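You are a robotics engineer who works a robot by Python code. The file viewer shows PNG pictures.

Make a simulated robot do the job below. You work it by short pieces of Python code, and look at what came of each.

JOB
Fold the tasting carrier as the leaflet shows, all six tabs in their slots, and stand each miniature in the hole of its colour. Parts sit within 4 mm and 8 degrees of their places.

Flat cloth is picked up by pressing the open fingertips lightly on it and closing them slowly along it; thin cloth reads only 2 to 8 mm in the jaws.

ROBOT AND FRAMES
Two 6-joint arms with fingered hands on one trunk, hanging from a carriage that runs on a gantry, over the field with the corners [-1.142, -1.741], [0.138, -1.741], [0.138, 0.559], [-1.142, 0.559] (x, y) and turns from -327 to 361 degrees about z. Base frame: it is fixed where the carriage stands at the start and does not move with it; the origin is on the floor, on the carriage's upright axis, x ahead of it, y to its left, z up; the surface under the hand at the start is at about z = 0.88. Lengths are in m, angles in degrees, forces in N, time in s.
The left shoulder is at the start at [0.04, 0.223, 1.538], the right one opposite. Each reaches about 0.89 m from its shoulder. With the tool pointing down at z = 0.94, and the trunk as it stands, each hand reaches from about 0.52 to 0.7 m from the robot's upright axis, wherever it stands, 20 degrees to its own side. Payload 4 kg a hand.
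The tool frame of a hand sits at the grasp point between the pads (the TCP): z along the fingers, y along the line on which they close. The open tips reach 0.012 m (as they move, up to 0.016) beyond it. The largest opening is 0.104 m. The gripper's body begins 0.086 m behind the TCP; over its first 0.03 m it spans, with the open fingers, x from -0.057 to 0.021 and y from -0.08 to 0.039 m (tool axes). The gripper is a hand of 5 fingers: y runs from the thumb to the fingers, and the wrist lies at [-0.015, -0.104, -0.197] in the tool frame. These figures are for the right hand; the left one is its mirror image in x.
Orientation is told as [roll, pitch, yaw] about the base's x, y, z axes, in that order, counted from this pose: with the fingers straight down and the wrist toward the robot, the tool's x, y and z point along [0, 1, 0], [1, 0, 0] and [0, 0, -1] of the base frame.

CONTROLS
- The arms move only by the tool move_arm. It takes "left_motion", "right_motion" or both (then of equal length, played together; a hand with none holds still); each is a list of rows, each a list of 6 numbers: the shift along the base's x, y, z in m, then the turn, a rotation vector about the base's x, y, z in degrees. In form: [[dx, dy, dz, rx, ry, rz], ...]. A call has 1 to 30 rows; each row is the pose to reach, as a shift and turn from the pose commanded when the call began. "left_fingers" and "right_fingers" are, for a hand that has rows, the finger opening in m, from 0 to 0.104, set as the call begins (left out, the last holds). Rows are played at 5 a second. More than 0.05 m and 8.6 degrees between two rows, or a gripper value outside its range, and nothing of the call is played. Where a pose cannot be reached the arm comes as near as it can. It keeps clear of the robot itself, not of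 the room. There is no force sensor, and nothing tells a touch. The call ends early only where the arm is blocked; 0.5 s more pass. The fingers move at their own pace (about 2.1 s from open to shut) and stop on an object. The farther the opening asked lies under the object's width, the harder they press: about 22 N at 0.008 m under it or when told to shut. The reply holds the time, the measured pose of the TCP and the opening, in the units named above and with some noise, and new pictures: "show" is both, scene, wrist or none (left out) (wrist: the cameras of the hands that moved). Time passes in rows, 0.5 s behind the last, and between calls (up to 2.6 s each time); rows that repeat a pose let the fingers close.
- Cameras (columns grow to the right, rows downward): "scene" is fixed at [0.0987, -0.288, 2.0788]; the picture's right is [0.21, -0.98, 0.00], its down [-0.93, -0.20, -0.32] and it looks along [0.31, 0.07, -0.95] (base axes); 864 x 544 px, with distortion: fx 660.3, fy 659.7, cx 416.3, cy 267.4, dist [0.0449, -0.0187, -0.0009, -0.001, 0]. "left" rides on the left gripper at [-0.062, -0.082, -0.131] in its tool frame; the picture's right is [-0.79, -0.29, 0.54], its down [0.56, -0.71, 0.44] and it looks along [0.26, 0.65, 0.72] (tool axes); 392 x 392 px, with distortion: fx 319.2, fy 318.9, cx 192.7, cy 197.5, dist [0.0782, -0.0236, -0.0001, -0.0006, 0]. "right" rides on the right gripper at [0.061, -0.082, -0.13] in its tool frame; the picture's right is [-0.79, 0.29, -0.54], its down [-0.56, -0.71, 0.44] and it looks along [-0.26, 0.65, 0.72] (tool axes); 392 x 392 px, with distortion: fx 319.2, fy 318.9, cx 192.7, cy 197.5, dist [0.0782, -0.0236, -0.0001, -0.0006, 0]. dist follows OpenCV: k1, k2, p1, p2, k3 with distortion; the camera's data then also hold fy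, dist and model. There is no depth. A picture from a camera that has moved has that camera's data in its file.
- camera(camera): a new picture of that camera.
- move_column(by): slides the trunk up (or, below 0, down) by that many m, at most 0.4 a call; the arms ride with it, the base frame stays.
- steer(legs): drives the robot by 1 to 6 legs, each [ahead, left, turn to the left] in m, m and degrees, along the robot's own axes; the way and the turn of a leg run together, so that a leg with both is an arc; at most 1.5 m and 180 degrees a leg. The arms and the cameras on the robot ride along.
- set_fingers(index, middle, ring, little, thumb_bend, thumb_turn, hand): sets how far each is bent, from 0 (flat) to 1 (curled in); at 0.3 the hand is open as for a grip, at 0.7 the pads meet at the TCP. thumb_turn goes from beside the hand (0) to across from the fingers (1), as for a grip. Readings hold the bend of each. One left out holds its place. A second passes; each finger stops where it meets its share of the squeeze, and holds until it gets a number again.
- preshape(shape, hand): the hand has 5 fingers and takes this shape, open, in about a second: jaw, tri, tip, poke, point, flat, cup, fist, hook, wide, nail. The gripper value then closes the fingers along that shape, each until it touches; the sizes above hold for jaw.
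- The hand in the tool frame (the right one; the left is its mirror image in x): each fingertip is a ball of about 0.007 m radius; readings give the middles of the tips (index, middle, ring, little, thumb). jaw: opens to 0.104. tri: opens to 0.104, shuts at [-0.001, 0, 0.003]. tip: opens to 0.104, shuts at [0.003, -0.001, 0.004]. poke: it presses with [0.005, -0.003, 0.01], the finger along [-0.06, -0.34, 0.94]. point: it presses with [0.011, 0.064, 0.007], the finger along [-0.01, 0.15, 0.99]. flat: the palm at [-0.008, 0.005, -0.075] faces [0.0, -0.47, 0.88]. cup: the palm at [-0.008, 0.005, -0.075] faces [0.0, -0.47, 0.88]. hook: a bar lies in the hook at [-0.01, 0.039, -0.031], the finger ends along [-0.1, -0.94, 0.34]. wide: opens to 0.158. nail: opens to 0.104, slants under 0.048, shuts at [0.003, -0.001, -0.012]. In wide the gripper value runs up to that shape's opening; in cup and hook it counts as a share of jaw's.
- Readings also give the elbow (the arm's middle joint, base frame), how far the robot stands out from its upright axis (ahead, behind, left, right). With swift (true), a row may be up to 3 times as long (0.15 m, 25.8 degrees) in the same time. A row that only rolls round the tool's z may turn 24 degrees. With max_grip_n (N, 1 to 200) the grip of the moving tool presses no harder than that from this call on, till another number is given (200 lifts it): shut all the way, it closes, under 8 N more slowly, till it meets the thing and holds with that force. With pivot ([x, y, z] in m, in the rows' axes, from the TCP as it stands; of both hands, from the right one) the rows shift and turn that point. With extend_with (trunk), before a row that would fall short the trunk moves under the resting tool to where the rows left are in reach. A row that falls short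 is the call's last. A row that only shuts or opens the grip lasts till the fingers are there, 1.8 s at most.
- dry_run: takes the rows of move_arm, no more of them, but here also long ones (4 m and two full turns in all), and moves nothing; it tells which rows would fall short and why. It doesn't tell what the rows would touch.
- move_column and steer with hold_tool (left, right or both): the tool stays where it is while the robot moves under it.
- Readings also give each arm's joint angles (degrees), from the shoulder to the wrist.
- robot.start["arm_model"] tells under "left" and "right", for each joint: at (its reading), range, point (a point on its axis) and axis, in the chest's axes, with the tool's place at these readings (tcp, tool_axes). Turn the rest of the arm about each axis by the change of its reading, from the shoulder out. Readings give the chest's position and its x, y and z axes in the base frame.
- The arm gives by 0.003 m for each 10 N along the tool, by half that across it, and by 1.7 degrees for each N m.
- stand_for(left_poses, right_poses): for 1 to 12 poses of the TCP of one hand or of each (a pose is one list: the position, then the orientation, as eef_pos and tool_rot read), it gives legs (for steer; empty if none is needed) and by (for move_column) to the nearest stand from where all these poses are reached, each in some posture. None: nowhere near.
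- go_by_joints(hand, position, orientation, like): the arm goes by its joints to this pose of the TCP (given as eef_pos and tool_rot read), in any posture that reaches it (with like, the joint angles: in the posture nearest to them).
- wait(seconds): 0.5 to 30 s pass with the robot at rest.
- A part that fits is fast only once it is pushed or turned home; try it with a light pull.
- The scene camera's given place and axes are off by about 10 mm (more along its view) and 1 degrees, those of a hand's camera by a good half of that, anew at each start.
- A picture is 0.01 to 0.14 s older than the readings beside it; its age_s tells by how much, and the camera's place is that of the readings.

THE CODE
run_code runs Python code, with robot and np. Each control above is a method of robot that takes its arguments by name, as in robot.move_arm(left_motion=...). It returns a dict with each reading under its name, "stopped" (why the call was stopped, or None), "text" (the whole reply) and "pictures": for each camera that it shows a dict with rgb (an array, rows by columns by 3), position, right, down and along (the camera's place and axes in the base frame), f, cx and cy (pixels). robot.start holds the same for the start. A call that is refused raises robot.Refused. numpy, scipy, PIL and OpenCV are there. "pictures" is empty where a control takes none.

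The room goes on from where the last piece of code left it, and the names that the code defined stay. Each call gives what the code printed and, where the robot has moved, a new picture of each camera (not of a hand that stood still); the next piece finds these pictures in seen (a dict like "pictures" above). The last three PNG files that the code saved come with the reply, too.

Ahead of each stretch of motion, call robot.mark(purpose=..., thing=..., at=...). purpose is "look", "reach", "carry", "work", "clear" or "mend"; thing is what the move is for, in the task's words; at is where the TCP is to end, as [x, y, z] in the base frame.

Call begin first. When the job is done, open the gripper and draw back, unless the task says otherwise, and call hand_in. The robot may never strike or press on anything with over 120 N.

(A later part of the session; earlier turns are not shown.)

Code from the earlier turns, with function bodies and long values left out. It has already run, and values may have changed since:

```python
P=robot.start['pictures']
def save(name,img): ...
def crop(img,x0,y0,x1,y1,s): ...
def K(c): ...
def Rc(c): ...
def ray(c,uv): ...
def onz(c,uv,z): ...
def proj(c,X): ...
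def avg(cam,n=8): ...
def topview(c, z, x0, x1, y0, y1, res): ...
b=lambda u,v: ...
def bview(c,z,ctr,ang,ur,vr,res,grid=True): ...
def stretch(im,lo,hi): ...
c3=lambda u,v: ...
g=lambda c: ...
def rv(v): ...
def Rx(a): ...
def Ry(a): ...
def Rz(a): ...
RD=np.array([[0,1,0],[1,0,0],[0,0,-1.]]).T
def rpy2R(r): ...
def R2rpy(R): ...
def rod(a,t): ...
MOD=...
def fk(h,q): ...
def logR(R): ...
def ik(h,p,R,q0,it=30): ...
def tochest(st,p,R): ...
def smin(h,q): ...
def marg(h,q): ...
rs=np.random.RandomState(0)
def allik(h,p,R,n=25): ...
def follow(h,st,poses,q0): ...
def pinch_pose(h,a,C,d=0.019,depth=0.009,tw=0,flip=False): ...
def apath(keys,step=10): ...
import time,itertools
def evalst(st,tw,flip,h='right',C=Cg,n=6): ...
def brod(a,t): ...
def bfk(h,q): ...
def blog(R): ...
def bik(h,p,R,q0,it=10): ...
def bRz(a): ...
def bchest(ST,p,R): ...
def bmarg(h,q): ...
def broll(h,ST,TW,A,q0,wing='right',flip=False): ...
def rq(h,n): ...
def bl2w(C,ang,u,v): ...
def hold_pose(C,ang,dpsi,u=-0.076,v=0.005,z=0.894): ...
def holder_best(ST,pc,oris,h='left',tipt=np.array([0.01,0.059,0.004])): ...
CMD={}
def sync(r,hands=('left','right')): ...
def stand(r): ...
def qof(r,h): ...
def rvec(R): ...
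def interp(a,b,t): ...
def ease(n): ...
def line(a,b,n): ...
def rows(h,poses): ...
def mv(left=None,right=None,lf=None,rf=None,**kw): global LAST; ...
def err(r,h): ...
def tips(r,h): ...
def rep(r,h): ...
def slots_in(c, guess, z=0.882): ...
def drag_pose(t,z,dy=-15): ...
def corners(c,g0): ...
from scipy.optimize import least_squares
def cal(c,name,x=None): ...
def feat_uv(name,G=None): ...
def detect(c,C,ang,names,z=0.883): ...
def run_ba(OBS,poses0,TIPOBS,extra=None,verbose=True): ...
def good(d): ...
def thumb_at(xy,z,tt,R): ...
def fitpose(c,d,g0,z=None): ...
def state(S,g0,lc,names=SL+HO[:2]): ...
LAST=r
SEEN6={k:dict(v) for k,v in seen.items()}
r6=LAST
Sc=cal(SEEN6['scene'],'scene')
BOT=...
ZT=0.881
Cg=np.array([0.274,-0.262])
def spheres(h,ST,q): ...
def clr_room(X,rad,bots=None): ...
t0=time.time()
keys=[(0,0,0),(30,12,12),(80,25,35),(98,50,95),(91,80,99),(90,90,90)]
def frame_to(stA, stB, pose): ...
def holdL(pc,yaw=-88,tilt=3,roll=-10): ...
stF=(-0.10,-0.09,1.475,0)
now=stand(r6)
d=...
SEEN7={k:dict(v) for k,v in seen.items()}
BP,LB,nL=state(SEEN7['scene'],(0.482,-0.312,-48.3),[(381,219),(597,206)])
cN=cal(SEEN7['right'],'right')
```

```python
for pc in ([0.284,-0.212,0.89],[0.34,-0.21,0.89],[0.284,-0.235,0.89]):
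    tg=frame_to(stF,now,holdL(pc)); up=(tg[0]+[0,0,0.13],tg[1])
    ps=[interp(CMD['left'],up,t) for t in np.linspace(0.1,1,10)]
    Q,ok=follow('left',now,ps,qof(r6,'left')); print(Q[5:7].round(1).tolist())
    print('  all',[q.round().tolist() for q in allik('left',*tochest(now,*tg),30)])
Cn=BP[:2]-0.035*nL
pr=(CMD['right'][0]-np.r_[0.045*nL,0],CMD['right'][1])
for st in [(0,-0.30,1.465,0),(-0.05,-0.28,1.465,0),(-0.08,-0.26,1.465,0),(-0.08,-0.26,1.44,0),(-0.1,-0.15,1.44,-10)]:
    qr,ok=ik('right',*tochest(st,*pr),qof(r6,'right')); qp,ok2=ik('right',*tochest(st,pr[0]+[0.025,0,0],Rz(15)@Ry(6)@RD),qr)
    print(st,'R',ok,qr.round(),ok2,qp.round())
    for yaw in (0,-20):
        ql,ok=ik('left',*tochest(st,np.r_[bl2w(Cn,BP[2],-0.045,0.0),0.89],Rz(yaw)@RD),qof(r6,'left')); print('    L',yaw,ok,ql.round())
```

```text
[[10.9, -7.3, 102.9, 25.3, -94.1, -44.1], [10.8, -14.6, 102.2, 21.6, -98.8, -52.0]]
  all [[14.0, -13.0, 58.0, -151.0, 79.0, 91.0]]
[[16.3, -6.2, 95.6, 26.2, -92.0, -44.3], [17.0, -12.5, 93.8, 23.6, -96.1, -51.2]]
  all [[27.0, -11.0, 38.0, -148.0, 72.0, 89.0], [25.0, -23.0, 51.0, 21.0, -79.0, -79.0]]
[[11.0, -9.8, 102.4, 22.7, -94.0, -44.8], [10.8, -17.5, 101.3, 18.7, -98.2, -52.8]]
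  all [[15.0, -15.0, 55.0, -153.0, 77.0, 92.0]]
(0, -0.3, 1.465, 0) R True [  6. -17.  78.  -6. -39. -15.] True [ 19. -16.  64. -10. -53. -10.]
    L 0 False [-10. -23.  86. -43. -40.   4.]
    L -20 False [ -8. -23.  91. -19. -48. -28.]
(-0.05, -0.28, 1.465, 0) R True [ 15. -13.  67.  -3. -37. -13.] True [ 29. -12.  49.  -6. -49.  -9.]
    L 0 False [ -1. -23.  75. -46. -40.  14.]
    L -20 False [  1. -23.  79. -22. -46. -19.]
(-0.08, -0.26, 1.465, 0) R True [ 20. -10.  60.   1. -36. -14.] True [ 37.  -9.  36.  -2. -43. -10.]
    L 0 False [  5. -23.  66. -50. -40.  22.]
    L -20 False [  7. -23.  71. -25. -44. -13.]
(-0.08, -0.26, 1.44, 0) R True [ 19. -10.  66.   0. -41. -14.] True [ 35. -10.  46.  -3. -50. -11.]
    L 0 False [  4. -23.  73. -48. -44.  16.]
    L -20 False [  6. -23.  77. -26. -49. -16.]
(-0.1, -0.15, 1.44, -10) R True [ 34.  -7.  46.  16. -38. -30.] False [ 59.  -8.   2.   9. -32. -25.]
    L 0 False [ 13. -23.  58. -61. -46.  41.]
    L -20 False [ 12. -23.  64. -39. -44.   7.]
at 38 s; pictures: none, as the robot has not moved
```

```python
for h in MOD: MOD[h]['rng'][1,0]=-17   # margin of 6 here means the body limit of -11
t0=time.time()
for f0 in (0,20,36):
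    n=20000
    ST=np.c_[rs.uniform(-0.34,-0.04,n),rs.uniform(-0.25,0.02,n),rs.uniform(1.36,1.52,n),rs.uniform(-18,15,n)]; TW=rs.uniform(-16,-2,n)
    AA=[np.array([f0*.25,f0*.25,f0*.5])]+[a for a in apath(keys,12) if a.sum()>=f0+8]
    o=broll('right',ST,TW,AA,np.tile([-25,20,100,140,35,55.],(n,1)))
    sr=np.where(o['ok'],np.minimum(o['m'],o['s']*300),-1); ii=np.where(sr>8)[0]
    lat=(bRz(-ST[ii,3])@(np.r_[Cg,0]-ST[ii,:3])[...,None])[:,1,0]; ii=ii[np.argsort(-lat)[:700]]
    n=len(ii); best=np.full(n,-1.); info=[None]*n
    for yaw,tilt,roll in itertools.product((-105,-90,-75),(0,8,16),(-15,-7,0)):
        R=Rz(yaw)@Ry(-tilt)@Rx(roll)@RD; p=np.array([Cg[0]+0.015,Cg[1]+0.052,0.89])-R@np.array([-0.011,0.066,0.001])
        q,ok,Jw,Pp=bik('left',*bchest(ST[ii],p,R),np.tile([20,-12,45,-135,60,70.],(n,1)),10)
        s_=np.linalg.svd(Jw,compute_uv=False)[:,-1]; cl=clr_room(*spheres('left',ST[ii],q))
        m=np.where(ok,np.minimum(np.minimum(bmarg('left',q)*1.2,s_*400),cl*700),-1)
        for k in np.where(m>best)[0]: best[k]=m[k]; info[k]=((yaw,tilt,roll),round(s_[k],3),round(cl[k],3),q[k].round())
    sc_=np.minimum(best,sr[ii]); print(f0,(sr>8).sum(),round(time.time()-t0))
    for k in np.argsort(-sc_)[:8]:
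        i=ii[k]; print('  ',ST[i].round(2),round(TW[i]),round(o['s'][i],3),round(o['m'][i]),o['q0'][i].round(),o['q1'][i].round(),'|',*info[k])
```

```text
0 1276 15
   [-0.13 -0.07  1.48 -0.78] -16 0.051 9 [-29.  21.  94. 154.  18.  55.] [-27.   7.  74. -54.  47. -38.] | (-90, 8, -15) 0.034 0.016 [  32.  -11.   22. -140.   70.   82.]
   [-0.04 -0.06  1.49 -4.06] -15 0.036 9 [-38.  21.  96. 139.  12.  68.] [-34.   7.  73. -50.  54. -47.] | (-90, 8, -15) 0.091 0.019 [   9.  -11.   56. -143.   77.   88.]
   [-0.09 -0.07  1.51  0.61] -9 0.029 8 [-34.  22.  91. 141.   9.  66.] [-27.   5.  63. -42.  57. -58.] | (-90, 8, -15) 0.044 0.015 [  25.  -12.   28. -142.   69.   80.]
   [-0.1  -0.06  1.5  -0.28] -14 0.041 10 [-33.  22.  93. 144.  14.  65.] [-29.   7.  70. -48.  51. -47.] | (-90, 8, -15) 0.046 0.017 [  25.  -12.   30. -142.   70.   82.]
   [-0.05 -0.05  1.46 -4.  ] -12 0.045 9 [-40.  28. 102. 150.  14.  63.] [-36.   9.  79. -49.  52. -45.] | (-90, 8, -15) 0.1 0.015 [   9.  -13.   62. -146.   82.   93.]
   [-0.1  -0.05  1.47 -1.6 ] -13 0.047 8 [-33.  27.  96. 156.  16.  57.] [-30.  10.  75. -49.  50. -42.] | (-90, 8, -15) 0.062 0.019 [  23.  -13.   39. -144.   75.   88.]
   [-0.08 -0.05  1.49 -0.65] -9 0.031 10 [-35.  25.  93. 144.   9.  66.] [-29.   7.  67. -43.  57. -55.] | (-90, 8, -15) 0.06 0.018 [  20.  -13.   38. -144.   72.   85.]
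   [-0.1  -0.05  1.46 -1.55] -13 0.052 8 [-36.  28. 100. 156.  17.  58.] [-32.   9.  79. -49.  49. -42.] | (-90, 8, -15) 0.075 0.019 [  20.  -13.   47. -145.   79.   90.]
20 2837 38
   [ -0.16  -0.01   1.47 -11.12] -13 0.038 11 [-17.  19.  88. 152.  17.  30.] [-13.  10.  64. -62.  56. -32.] | (-90, 8, -15) 0.032 0.019 [  34.   -8.   21. -134.   65.   86.]
   [ -0.14  -0.01   1.48 -11.82] -13 0.036 11 [-19.  20.  88. 153.  15.  30.] [-15.  11.  63. -60.  58. -35.] | (-90, 8, -15) 0.05 0.019 [  28.   -8.   31. -136.   67.   89.]
   [ -0.07  -0.02   1.49 -13.08] -13 0.033 11 [-27.  19.  93. 139.  13.  44.] [-22.  10.  66. -58.  60. -40.] | (-90, 8, -15) 0.087 0.019 [  12.   -9.   53. -139.   72.   93.]
   [ -0.17  -0.02   1.46 -10.61] -14 0.04 10 [-16.  18.  89. 154.  19.  28.] [-13.  10.  66. -64.  54. -29.] | (-90, 8, -15) 0.027 0.019 [  37.   -7.   18. -133.   66.   85.]
   [ -0.06  -0.03   1.47 -14.13] -16 0.034 10 [-29.  17.  97. 136.  16.  45.] [-26.  11.  73. -63.  57. -33.] | (-90, 8, -15) 0.099 0.019 [   8.   -8.   61. -139.   75.   96.]
   [ -0.13  -0.     1.46 -11.88] -14 0.039 11 [-21.  21.  93. 153.  18.  32.] [-18.  12.  70. -62.  56. -30.] | (-90, 8, -15) 0.066 0.019 [  24.   -9.   41. -138.   72.   94.]
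   [-0.17 -0.03  1.44 -7.71] -13 0.044 10 [-20.  20.  96. 152.  24.  33.] [-18.  11.  73. -62.  51. -28.] | (-90, 8, -15) 0.038 0.019 [  35.   -9.   25. -137.   70.   88.]
   [-0.12 -0.02  1.44 -9.93] -14 0.041 10 [-26.  22. 100. 150.  23.  36.] [-23.  12.  77. -62.  52. -29.] | (-90, 8, -15) 0.083 0.018 [  20.   -9.   50. -140.   78.   96.]
36 3944 62
   [ -0.12  -0.01   1.47 -12.43] -15 0.036 11 [-22.  11.  94. 113.  22.  48.] [-19.  11.  70. -63.  56. -30.] | (-90, 8, -15) 0.073 0.019 [  21.   -8.   44. -138.   72.   93.]
   [ -0.15   0.01   1.41 -13.61] -15 0.038 11 [-20.  18. 101. 139.  26.  27.] [-17.  14.  78. -68.  54. -18.] | (-90, 8, -15) 0.081 0.018 [  25.   -8.   49. -139.   77.  101.]
   [ -0.13   0.01   1.43 -14.08] -14 0.036 11 [-21.  18.  99. 135.  23.  31.] [-17.  13.  74. -65.  56. -24.] | (-90, 8, -15) 0.08 0.019 [  23.   -8.   49. -139.   75.   99.]
   [ -0.2    0.01   1.41 -11.38] -9 0.039 10 [-14.  21.  97. 153.  26.  14.] [-10.  12.  70. -63.  55. -26.] | (-90, 8, -15) 0.03 0.019 [  42.   -8.   20. -135.   69.   91.]
   [ -0.13   0.01   1.47 -13.94] -11 0.034 12 [-20.  16.  92. 127.  18.  37.] [-14.  11.  63. -61.  60. -35.] | (-90, 8, -15) 0.064 0.019 [  24.   -8.   39. -137.   69.   93.]
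   [ -0.13  -0.01   1.48 -12.74] -11 0.034 11 [-20.  14.  91. 121.  18.  41.] [-14.  10.  60. -59.  60. -39.] | (-90, 8, -15) 0.056 0.019 [  25.   -8.   34. -136.   68.   89.]
   [ -0.16  -0.01   1.45 -10.25] -10 0.04 10 [-20.  18.  96. 137.  23.  28.] [-15.  11.  68. -59.  56. -34.] | (-90, 8, -15) 0.047 0.019 [  33.   -9.   29. -137.   70.   91.]
   [ -0.2    0.01   1.41 -11.55] -11 0.038 12 [-14.  20.  96. 147.  26.  20.] [-11.  13.  71. -65.  54. -22.] | (-90, 8, -15) 0.031 0.019 [  41.   -9.   21. -136.   69.   92.]
at 38 s; pictures: none, as the robot has not moved
```

```python
p0,R0_=CMD['right']; n3=np.r_[nL,0]; dv=np.array([-0.045,0.008,0])
robot.mark(purpose='mend',thing='tasting carrier',at=list(map(float,p0+dv)))
r=mv(right=[(p0+dv*t+[0,0,0.0045],R0_) for t in ease(9)],show='scene'); rep(r,'right'); print(r['right_bend'],r['right_fingertips'])
S8=r['pictures']['scene']
```

```text
t 39.9 right [0.5366, -0.393, 0.9015] [-0.1, -8.0, 13.1] err [ 3.9 -1.8  9.7 -0.3  0.5  0.1] open 0.1138 q [7.7, 20.4, 0.0, 77.7, 37.9, -43.9, -25.3] tipz [0.9265 0.9217 0.9266 0.9241 0.8923]
[0.09, 0.1, 0.1, 0.36, 0.33, 1.0] [[0.0135, 0.0847, -0.0134], [-0.0102, 0.0919, -0.0075], [-0.034, 0.086, -0.0132], [-0.0537, 0.0498, -0.0157], [-0.0005, -0.0414, 0.0035]]
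at 40 s; pictures: scene, right
```

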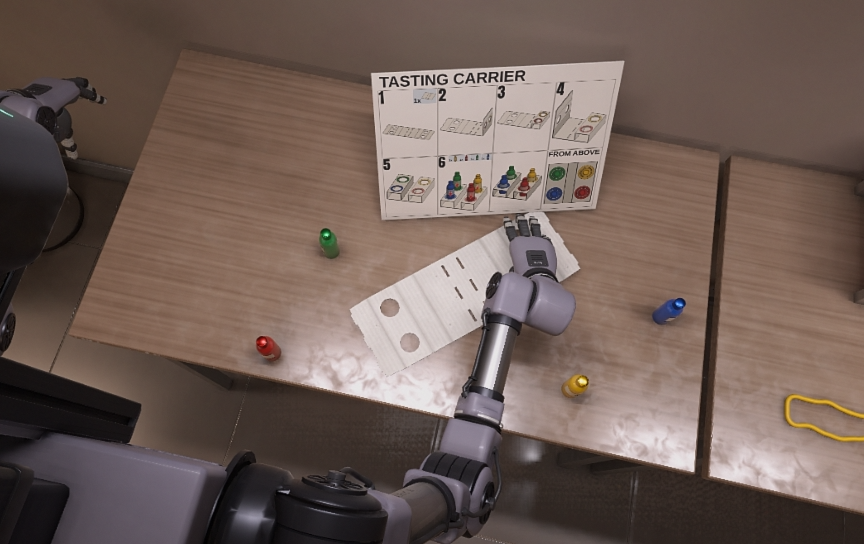

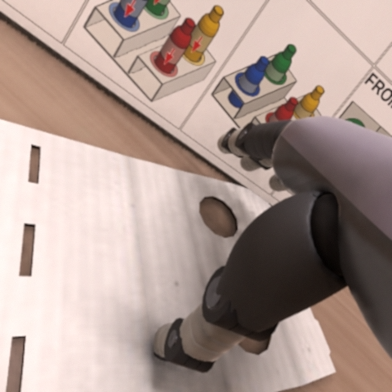

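```python
BP,LB,nL=state(S8,(0.481,-0.311,-48),[(381,220),(597,208)]); n3=np.r_[nL,0]
yw=np.degrees(np.arctan2(nL[1],nL[0])); Rp=Rz(yw)@Ry(-10)@RD
TH=bl2w(BP,BP[2],0.149,0.007); print('thumb depth',(TH-LB[0,:2])@nL)
tg=thumb_at(TH,0.898,[0,-0.031,0.0035],Rp)
Q,ok=follow('right',stand(LAST),[tg],qof(LAST,'right')); print(ok,Q.round(),tg[0]); assert ok
robot.mark(purpose='mend',thing='leaflet',at=list(map(float,tg[0])))
p0,R0_=CMD['right']
r=mv(right=[(p0+[0,0,0.017],R0_)]); rep(r,'right')
a=CMD['right']; ps=[interp(a,tg,t) for t in (0,0.0,0.05,0.12,0.22,0.36,0.52,0.68,0.83,0.95,1)]
r=mv(right=ps,rf=0.045,show='scene'); rep(r,'right'); T=tips(r,'right')
BP,LB,nL=state(r['pictures']['scene'],BP,[(383,220),(598,206)]); print(r['right_fingertips'],(T[:,:2]-LB[0,:2])@nL)
if r['right_opening']<0.05 and not r['stopped']:
    p0,R0_=CMD['right']; dn=-0.021-(T[1,:2]-LB[0,:2])@nL
    d=np.r_[nL*dn,0.8895-0.009-T[4,2]]; print(d)
    r=mv(right=[(p0+d*[1,1,0.6],R0_),(p0+d,R0_)]); rep(r,'right'); print(r['right_fingertips'],(tips(r,'right')[:,:2]-LB[0,:2])@nL)
    if tips(r,'right')[4,2]<0.893:
        p0=CMD['right'][0]
        r=mv(right=[(p0+n3*s,R0_) for s in (0,0.001,0.003,0.005,0.006,0.006)],rf=0.104); rep(r,'right'); print(r['right_fingertips'],(tips(r,'right')[:,:2]-LB[0,:2])@nL)
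```

```text
7 [  0.4812  -0.3106 -47.9239] 0.5 leaflet off [ 18. -14.] corner in 6.5 along 311.6 rel ang -25.9
thumb depth -0.07908949085672447
True [[ 26.  20.  54.  48. -42. -43.]] [ 0.615  -0.4081  0.9068]
t 40.6 right [0.5333, -0.3903, 0.9098] [0.1, -8.3, 13.1] err [ 0.6  0.9  1.  -0.   0.3  0.1] open 0.1142 q [6.5, 21.1, 0.0, 80.4, 37.8, -44.7, -23.8] tipz [0.9353 0.9305 0.9352 0.9324 0.8994]
t 44.7 right [0.6148, -0.4094, 0.9079] [0.0, -9.8, 16.2] err [-0.2 -1.3  1.1 -0.1  0.2  0. ] open 0.0459 q [26.3, 19.7, 0.0, 53.7, 48.0, -42.7, -43.0] tipz [0.9084 0.9093 0.9133 0.9248 0.8998]
6 [  0.479   -0.3218 -44.9027] 0.1 leaflet off [ 19. -16.] corner in 8.2 along 311.6 rel ang -28.4
[[0.0074, 0.0291, 0.0045], [-0.0097, 0.0296, 0.0037], [-0.0286, 0.0299, -0.0003], [-0.0488, 0.0296, -0.012], [0.0005, -0.0305, 0.003]] [-0.0211 -0.0209 -0.0214 -0.0239 -0.0801]
[-0.0001 -0.     -0.0193]
t 45.7 right [0.6225, -0.4104, 0.9004] [-0.1, -9.4, 16.2] err [ 7.7 -2.2 12.8 -0.3  0.5  0. ] open 0.0452 q [29.0, 19.2, 0.0, 48.2, 49.2, -41.2, -46.3] tipz [0.9007 0.9016 0.9056 0.9172 0.8943]
[[0.0074, 0.0291, 0.0045], [-0.0097, 0.0296, 0.0037], [-0.0286, 0.0299, -0.0003], [-0.0488, 0.0296, -0.012], [0.0009, -0.0267, 0.0018]] [-0.014  -0.0138 -0.0143 -0.0167 -0.0695]
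at 46 s; pictures: scene, right
```

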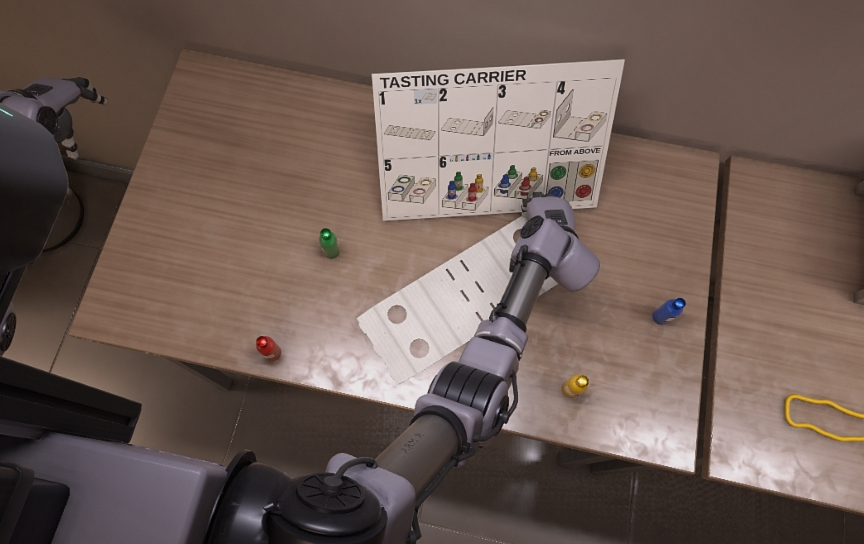

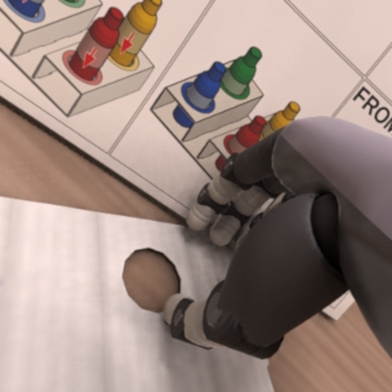

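```python
p0,R0_=CMD['right']
r=mv(right=[(p0+n3*s,R0_) for s in (0,0.001,0.003,0.004,0.004,0.004)],rf=0.104,show='scene'); rep(r,'right'); print(r['right_bend'],r['right_fingertips'],(tips(r,'right')[:,:2]-LB[0,:2])@nL)
S9=r['pictures']['scene']
```

```text
t 51.2 right [0.6175, -0.4133, 0.8972] [0.0, -8.1, 16.0] err [-1.2 -6.2  9.6 -0.5  1.8 -0.2] open 0.0998 q [29.6, 19.0, 0.0, 47.5, 47.7, -41.8, -45.4] tipz [0.9021 0.9021 0.9052 0.921  0.8889]
[0.31, 0.29, 0.3, 0.33, 0.11, 0.97] [[0.0107, 0.0586, 0.0034], [-0.01, 0.0607, 0.0037], [-0.031, 0.0592, 0.0003], [-0.0539, 0.0517, -0.0167], [0.0009, -0.0624, -0.0005]] [ 0.0095  0.0114  0.0092 -0.0009 -0.1109]
at 51 s; pictures: scene, right
```

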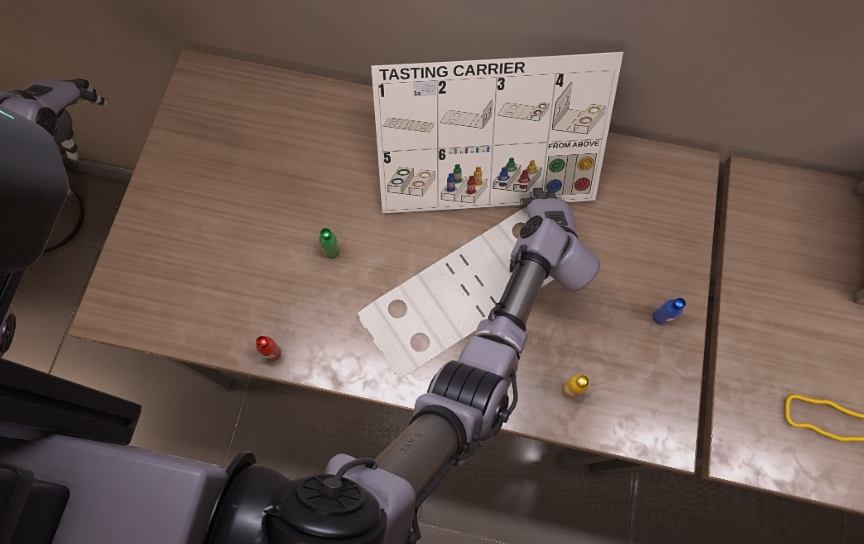

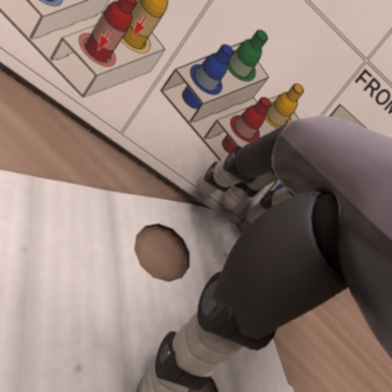

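```python
SEEN9={k:dict(v) for k,v in seen.items()}; r9=LAST
BP,LB,nL=state(SEEN9['scene'],(0.492,-0.322,-44.5),[(382,213),(595,200)])
cN=cal(SEEN9['right'],'right')
save('a.png',crop(stretch(cN['rgb'],0,220),130,130,290,270,8))
save('b.png',crop(SEEN9['scene']['rgb'],350,40,650,250,4))
```

```text
7 [  0.491   -0.3201 -44.0305] 0.4 leaflet off [ 35. -11.] corner in 5.9 along 310.7 rel ang -29.3
at 51 s; pictures: a.png, b.png
```

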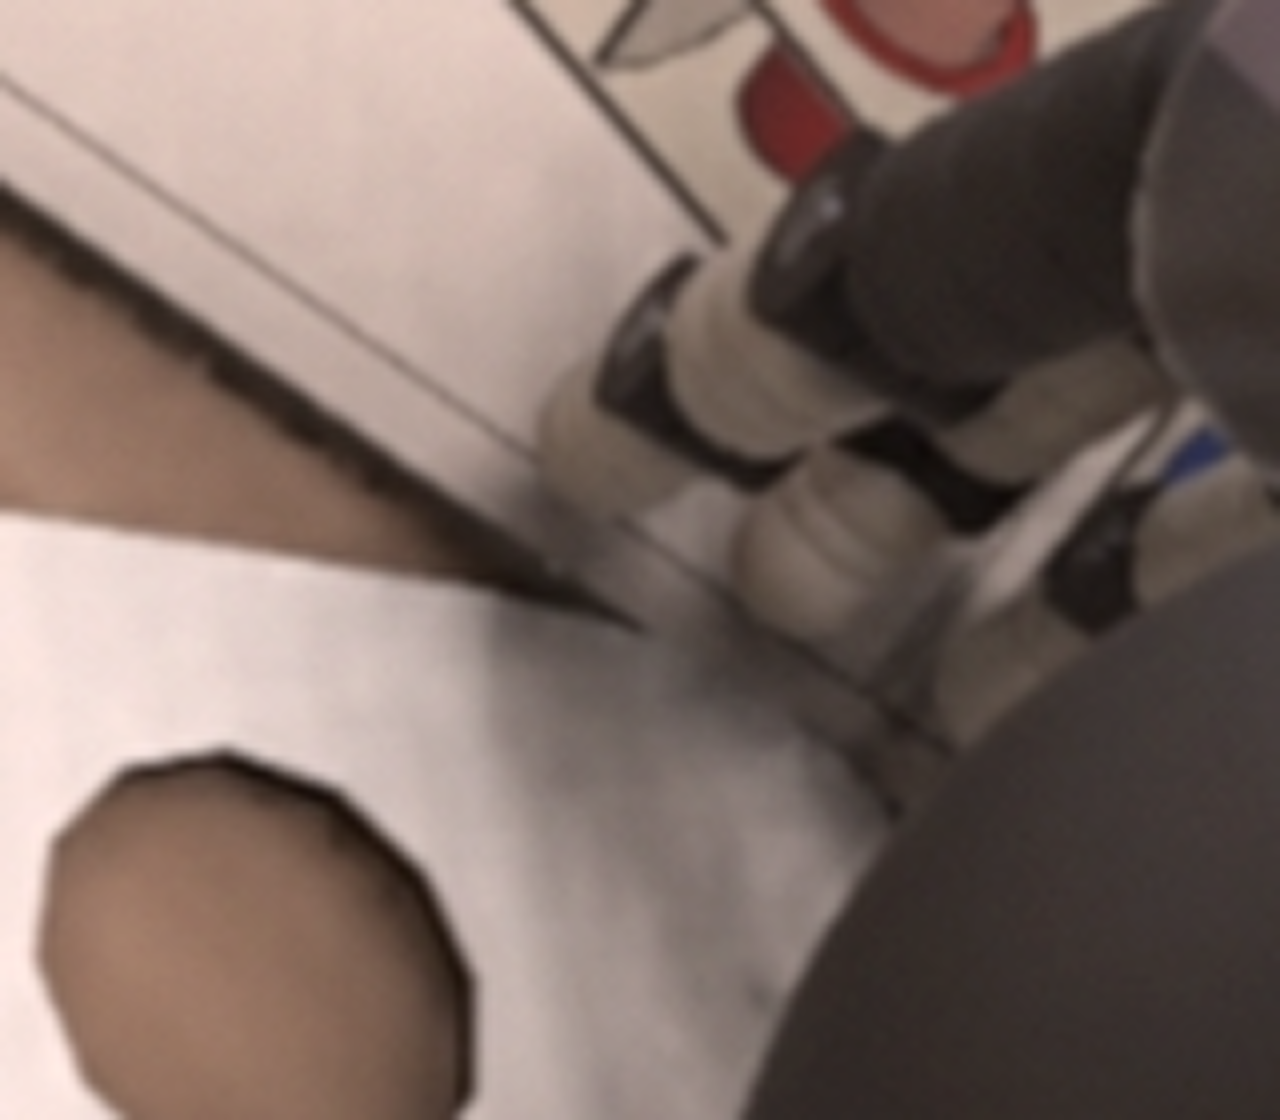

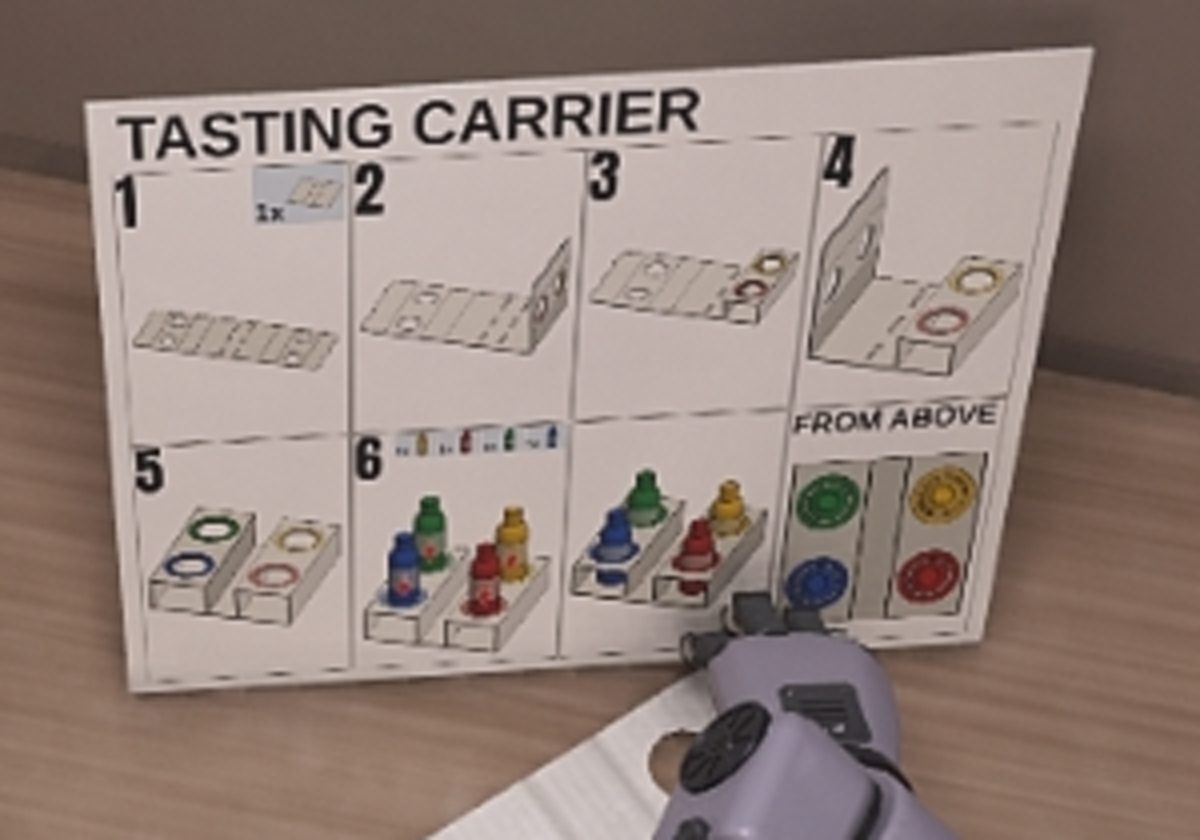

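```python
def leaflet_pose(S,g4):
    c=cal(S,'scene'); uv=corners(S,g4)
    def pts(x):
        t=np.array([np.sin(np.radians(x[3])),-np.cos(np.radians(x[3])),0]); n=np.array([-t[1],t[0],0]); up=n*np.sin(np.radians(x[4]))+np.array([0,0,1])*np.cos(np.radians(x[4]))
        b=np.array(x[:3]); return np.array([b-t*x[5]/2,b+t*x[5]/2,b-t*x[5]/2+up*x[6],b+t*x[5]/2+up*x[6]]),t,n,up
    s=least_squares(lambda x:np.r_[(proj(c,pts(x)[0])-uv).ravel(),(x[2]-0.883)/0.002],[0.65,-0.32,0.883,15,28,0.42,0.297],x_scale=[.001]*3+[.3,.3,.001,.001])
    return s.x,pts(s.x),np.abs(s.fun).max()
LH=leaflet_pose(P['scene'],[(373,218),(589,224),(369,70),(624,78)]); print(LH[0],LH[2])
LN=leaflet_pose(SEEN9['scene'],[(382,213),(595,200),(371,65),(623,52)]); print(LN[0],LN[2]); print(LN[1][0])
def leaf_grasp(L,s,beta,inn=0.02):
    Pq,t,n,up=L[1]; y=n*np.cos(np.radians(L[0][4]))-np.array([0,0,1])*np.sin(np.radians(L[0][4]))
    z=-t*np.cos(np.radians(beta))-up*np.sin(np.radians(beta)); return Pq[1]+up*s-t*inn+y*0.0015,np.array([np.cross(y,z),y,z]).T
n=6000; ST=np.c_[rs.uniform(-0.02,0.13,n),rs.uniform(-0.55,-0.15,n),rs.uniform(1.35,1.55,n),rs.uniform(-35,25,n)]
pinc=bl2w(BP,BP[2],0.19,0.04)-0.06*nL; print(pinc)
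bl=np.full(n,-1.); il=[None]*n
for yaw,tilt in itertools.product((-70,-50,-30),(0,10)):
  for sd in ([25,0,60,20,-70,-50.],):
    R=Rz(yaw)@Ry(-tilt)@RD; p=np.r_[pinc,0.89]-R@np.array([-0.011,0.066,0.001])
    q,ok,Jw,Pp=bik('left',*bchest(ST,p,R),np.tile(sd,(n,1)),14); cl=clr_room(*spheres('left',ST,q))
    m=np.where(ok,np.minimum(np.minimum(bmarg('left',q),np.linalg.svd(Jw,compute_uv=False)[:,-1]*300),cl*700),-1)
    for k in np.where(m>bl)[0]: bl[k]=m[k]; il[k]=(yaw,tilt,round(cl[k],3),q[k].round())
for s_,beta in itertools.product((0.09,0.15),(15,35,55)):
    p,R=leaf_grasp(LN,s_,beta); m=np.full(n,99.); q=np.tile([40,20,50,60,-70,-70.],(n,1))
    for dp in (-0.07*R[:,2],np.array([-0.07,0,0]),0*p):
        q,ok,Jw,Pp=bik('right',*bchest(ST,p+dp,R),q,14); m=np.minimum(m,np.where(ok,np.minimum(bmarg('right',q),np.linalg.svd(Jw,compute_uv=False)[:,-1]*300),-1))
    sc_=np.minimum(m,bl)-4*np.hypot(ST[:,0],ST[:,1]); 
    for i in np.argsort(-sc_)[:2]: print(s_,beta,ST[i].round(2),round(m[i]),q[i].round(),'|',round(bl[i]),il[i])
```

```text
[ 0.6231 -0.3099  0.883  11.0355 30.0348  0.422   0.3033] 0.09106640255060938
[ 0.658  -0.3212  0.883  16.6923 29.9238  0.4223  0.303 ] 0.14692823211646555
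[[ 0.5973 -0.119   0.883 ]
 [ 0.7186 -0.5235  0.883 ]
 [ 0.7421 -0.0756  1.1456]
 [ 0.8634 -0.48    1.1456]]
[ 0.5979 -0.4407]
0.09 15 [ 0.13 -0.55  1.39 15.35] 17 [ 32.   6.  61.  63. -70.  32.] | 5 (-70, 10, np.float64(0.019), array([ 18., -12.,  81.,  36., -92., -79.]))
0.09 15 [ 0.12 -0.54  1.37 16.13] 20 [ 30.   7.  67.  63. -72.  37.] | 4 (-70, 10, np.float64(0.019), array([ 19., -13.,  84.,  34., -95., -77.]))
0.09 35 [ 0.11 -0.52  1.36  7.14] 5 [ 48.  -4.  45.  42. -80.  22.] | 9 (-70, 10, np.float64(0.019), array([ 14.,  -8.,  92.,  38., -92., -70.]))
0.09 35 [ 0.13 -0.55  1.39 15.35] 16 [ 37.   2.  60.  44. -80.  29.] | 5 (-70, 10, np.float64(0.019), array([ 18., -12.,  81.,  36., -92., -79.]))
0.09 55 [ 0.13 -0.55  1.39 15.35] 9 [ 43.  -4.  55.  24. -86.  22.] | 5 (-70, 10, np.float64(0.019), array([ 18., -12.,  81.,  36., -92., -79.]))
0.09 55 [ 0.11 -0.53  1.42 14.84] 6 [ 49.  -3.  39.  26. -77.  16.] | 5 (-70, 10, np.float64(0.019), array([ 21., -12.,  71.,  35., -85., -82.]))
0.15 15 [ 0.13 -0.55  1.39 15.35] 17 [ 37.   6.  61.  61. -73.  37.] | 5 (-70, 10, np.float64(0.019), array([ 18., -12.,  81.,  36., -92., -79.]))
0.15 15 [ 0.12 -0.54  1.37 16.13] 20 [ 36.   7.  66.  61. -75.  41.] | 4 (-70, 10, np.float64(0.019), array([ 19., -13.,  84.,  34., -95., -77.]))
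0.15 35 [ 0.13 -0.55  1.39 15.35] 16 [ 44.   1.  57.  43. -83.  31.] | 5 (-70, 10, np.float64(0.019), array([ 18., -12.,  81.,  36., -92., -79.]))
0.15 35 [ 0.12 -0.54  1.37 16.13] 18 [ 44.   3.  62.  44. -86.  35.] | 4 (-70, 10, np.float64(0.019), array([ 19., -13.,  84.,  34., -95., -77.]))
0.15 55 [ 0.13 -0.55  1.39 15.35] 9 [ 51.  -4.  50.  24. -88.  23.] | 5 (-70, 10, np.float64(0.019), array([ 18., -12.,  81.,  36., -92., -79.]))
0.15 55 [ 0.12 -0.54  1.37 16.13] 11 [ 51.  -3.  54.  25. -92.  25.] | 4 (-70, 10, np.float64(0.019), array([ 19., -13.,  84.,  34., -95., -77.]))
at 51 s; pictures: none, as the robot has not moved
```

```python
t2=np.array([nL[1],-nL[0]]); yw=np.degrees(np.arctan2(nL[1],nL[0]))
Rp=Rz(yw)@Ry(4)@RD; mid=LB[0,:2]+0.306*t2-0.023*nL
rel=mid-BP[:2]; a_=np.radians(BP[2]); print('middle tip on blank at',rel@[np.cos(a_),np.sin(a_)],rel@[-np.sin(a_),np.cos(a_)])
mt=[-0.01,0.059,0.004]
up_=thumb_at(mid,0.901,mt,Rp); dn_=thumb_at(mid-0.002*nL,0.8845,mt,Rp)
p0,R0_=CMD['right']; a=(p0+[0,0,0.013]-0.005*np.r_[nL,0],R0_)
ps=[a]+[interp(a,up_,t) for t in (0.3,0.7,1)]+[interp(up_,dn_,0.6),dn_]
Q,ok=follow('right',stand(LAST),ps,qof(LAST,'right')); print(ok,Q[-1].round()); assert ok
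robot.mark(purpose='mend',thing='tasting carrier',at=list(map(float,dn_[0])))
r=mv(right=ps,show='wrist'); rep(r,'right'); print(r['right_bend'],r['right_fingertips'],(tips(r,'right')[:,:2]-LB[0,:2])@nL); V10=r
save('a.png',crop(r['pictures']['right']['rgb'],100,100,392,392,3))
```

```text
middle tip on blank at 0.19279507091969184 0.04905844981996829
True [ 36.  18.  39.  37. -50. -41.]
t 52.9 right [0.6055, -0.4274, 0.8992] [0.0, 2.8, 17.1] err [ 2.7 -0.7  6.6  0.3 -1.1  0.4] open 0.0949 q [35.9, 18.6, 0.0, 39.9, 37.9, -49.8, -42.0] tipz [0.8929 0.8929 0.8953 0.9134 0.8999]
[0.31, 0.32, 0.3, 0.33, 0.34, 0.98] [[0.0107, 0.0586, 0.0034], [-0.0095, 0.0564, 0.0035], [-0.0305, 0.0588, 0.001], [-0.0539, 0.0517, -0.0167], [-0.0004, -0.059, 0.0022]] [-0.0229 -0.025  -0.0223 -0.0284 -0.1402]
at 53 s; pictures: scene, right, a.png
```

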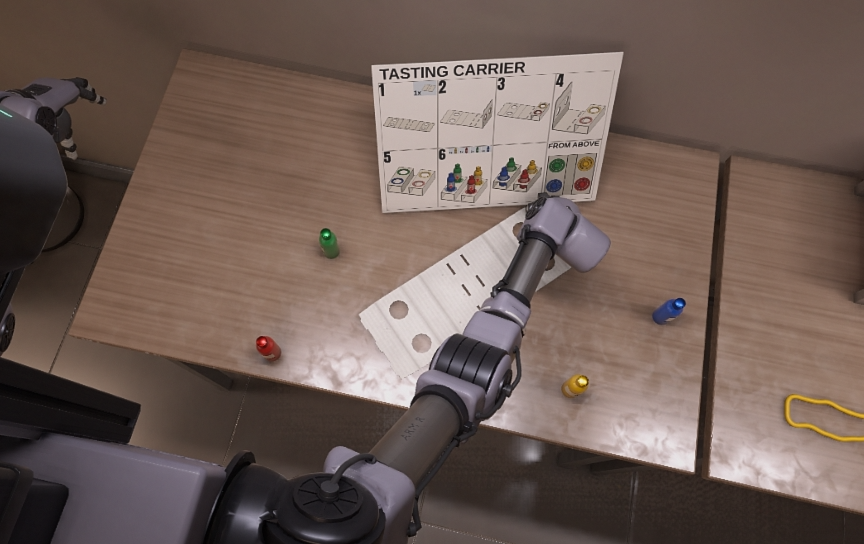

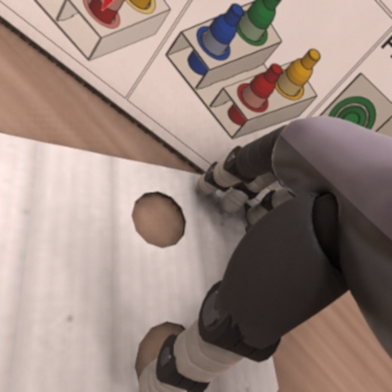

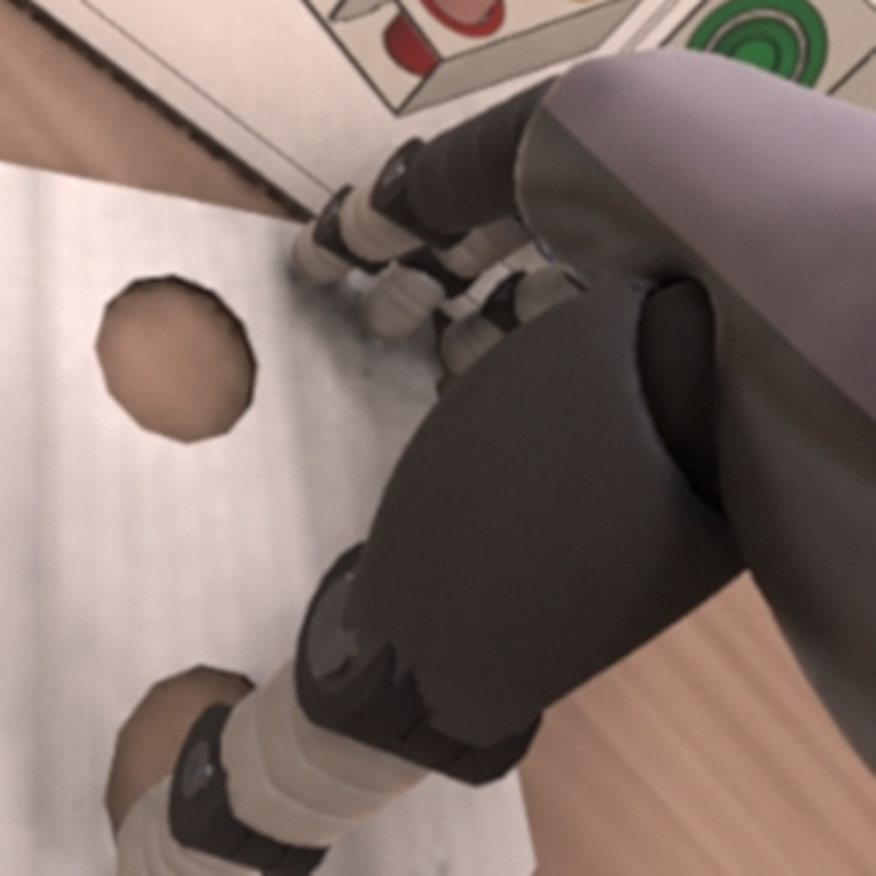

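```python
p0,R0_=CMD['right']; dv=np.array([-0.036,0.006,0])
robot.mark(purpose='mend',thing='leaflet',at=list(map(float,p0+dv*1.8)))
T0=tips(LAST,'right')
r=mv(right=[(p0+dv*t,R0_) for t in ease(8)],show='scene'); rep(r,'right'); print(r['right_bend'],r['right_fingertips'],tips(r,'right')[1]-T0[1])
S11=r['pictures']['scene']
```

```text
t 55.0 right [0.571, -0.4228, 0.8998] [-0.2, 2.9, 16.7] err [ 4.2 -2.1  7.2  0.1 -1.1  0. ] open 0.0952 q [24.0, 19.9, 0.0, 58.2, 36.4, -54.2, -34.0] tipz [0.8934 0.8922 0.8959 0.9139 0.9006]
[0.31, 0.33, 0.3, 0.32, 0.33, 0.98] [[0.0107, 0.0586, 0.0034], [-0.0104, 0.0556, 0.0048], [-0.0305, 0.0588, 0.001], [-0.0534, 0.0527, -0.0166], [-0.0004, -0.059, 0.0022]] [-0.035   0.0031 -0.0007]
at 55 s; pictures: scene, right
```

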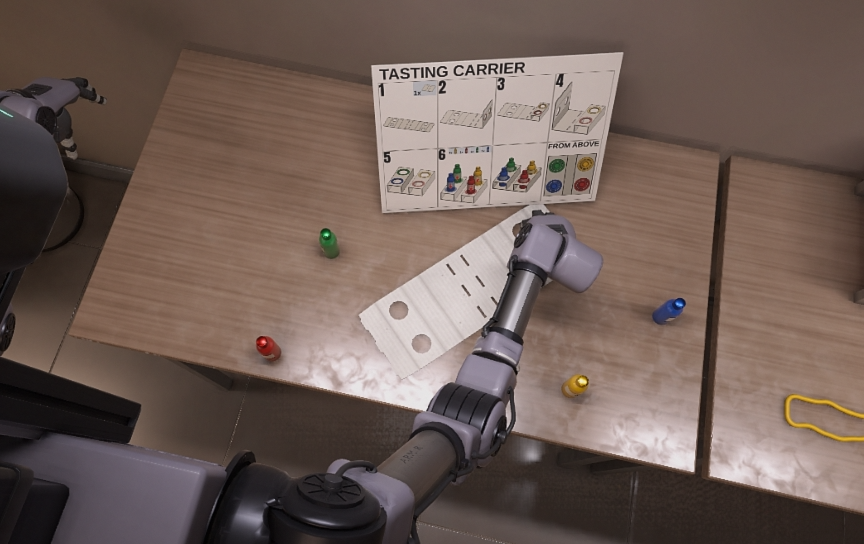

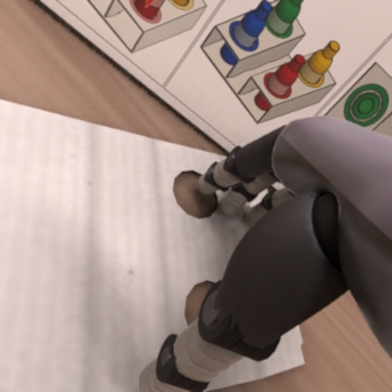

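```python
SEEN11={k:dict(v) for k,v in seen.items()}; r11=LAST
BP,LB,nL=state(SEEN11['scene'],(0.492,-0.322,-44),[(382,213),(595,200)])
save('a.png',np.hstack([crop(c['rgb'],510,190+dy,570,240+dy,12) for c,dy in ((SEEN11['scene'],-5),(P['scene'],15))]))
save('b.png',crop(stretch(SEEN11['right']['rgb'],0,240),150,100,300,240,8))
```

```text
7 [  0.4902  -0.322  -43.4149] 0.2 leaflet off [ 34. -11.] corner in 7.2 along 311.3 rel ang -30.1
at 55 s; pictures: a.png, b.png
```

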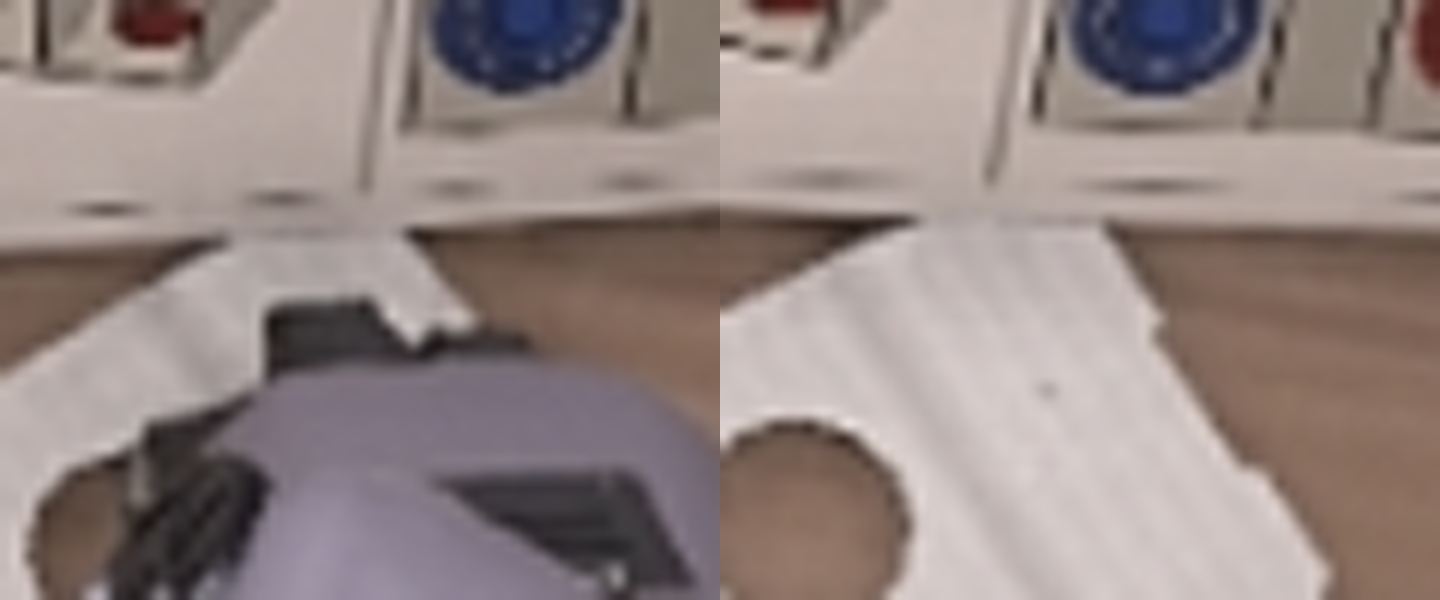

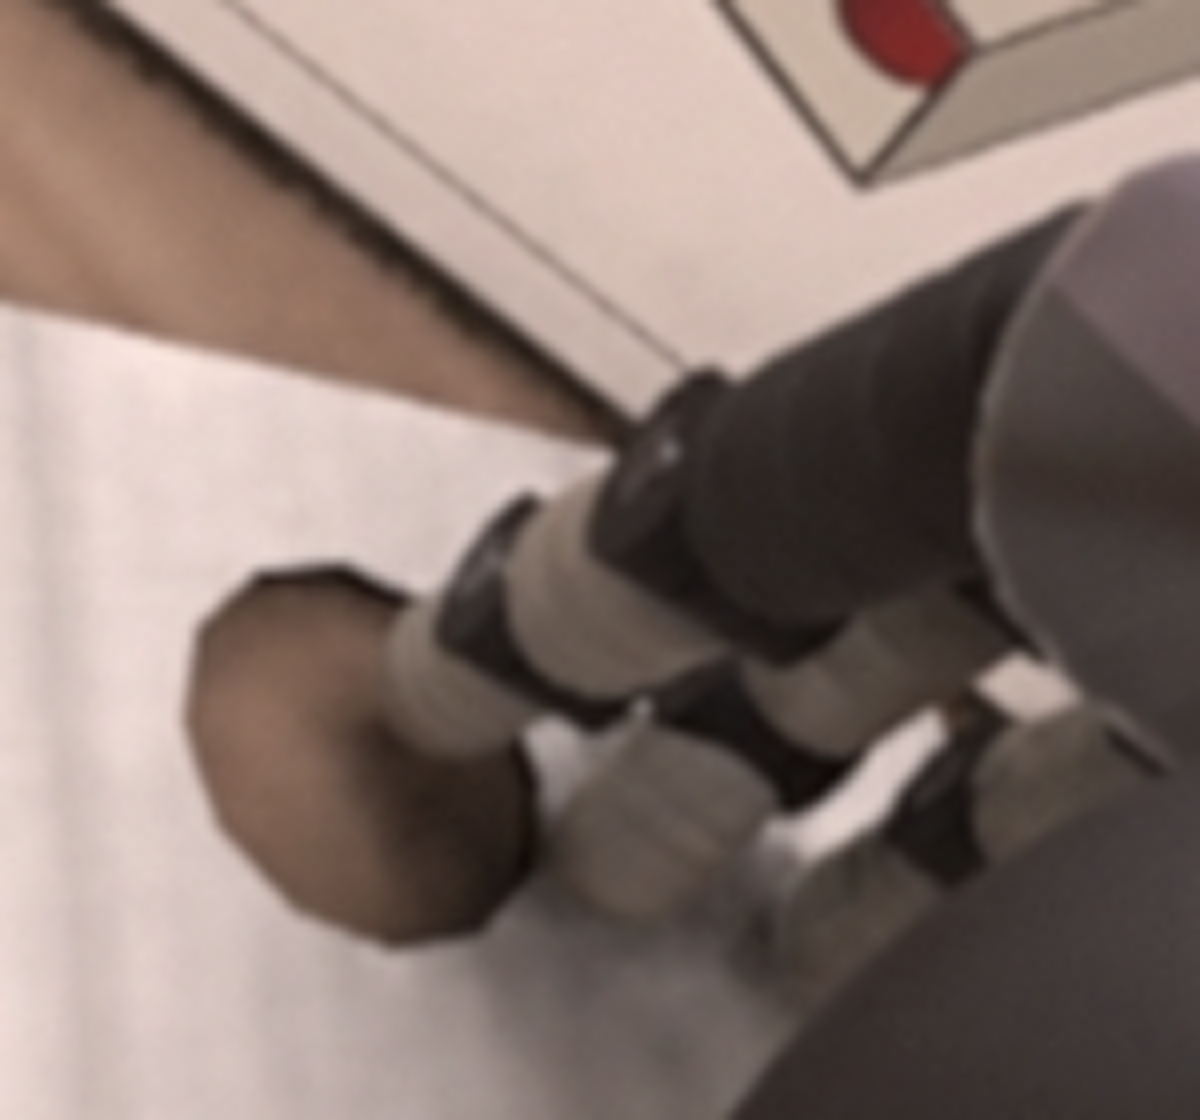

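```python
p0,R0_=CMD['right']
robot.mark(purpose='mend',thing='tasting carrier',at=[0.575,-0.425,0.89])
r=mv(right=[(p0+[0,0,0.014],R0_)]); rep(r,'right')
r=robot.set_fingers(index=0.19,middle=0.16,ring=0.19,little=0.2,thumb_bend=0.1,thumb_turn=0.1,hand='right'); LAST=r; rep(r,'right'); print(r['right_bend'],r['right_fingertips'])
```

```text
t 55.6 right [0.5682, -0.4213, 0.9092] [0.0, 3.9, 16.6] err [ 1.4 -0.6  2.6  0.  -0.1 -0.1] open 0.0969 q [23.5, 20.3, 0.0, 60.8, 35.5, -56.9, -32.1] tipz [0.9018 0.9015 0.9042 0.9222 0.911 ]
t 56.9 right [0.5677, -0.421, 0.9089] [0.1, 4.1, 16.8] err [ 0.9 -0.3  2.3  0.1  0.1  0.1] open 0.1319 q [23.6, 20.3, 0.0, 60.7, 35.5, -57.0, -32.1] tipz [0.9058 0.9053 0.9091 0.9242 0.9262]
[0.21, 0.16, 0.19, 0.27, 0.18, 0.67] [[0.0119, 0.0704, -0.0019], [-0.01, 0.0831, -0.0024], [-0.0328, 0.0757, -0.0057], [-0.0546, 0.0567, -0.0195], [0.0476, -0.0716, -0.0121]]
at 57 s; pictures: scene, right
```

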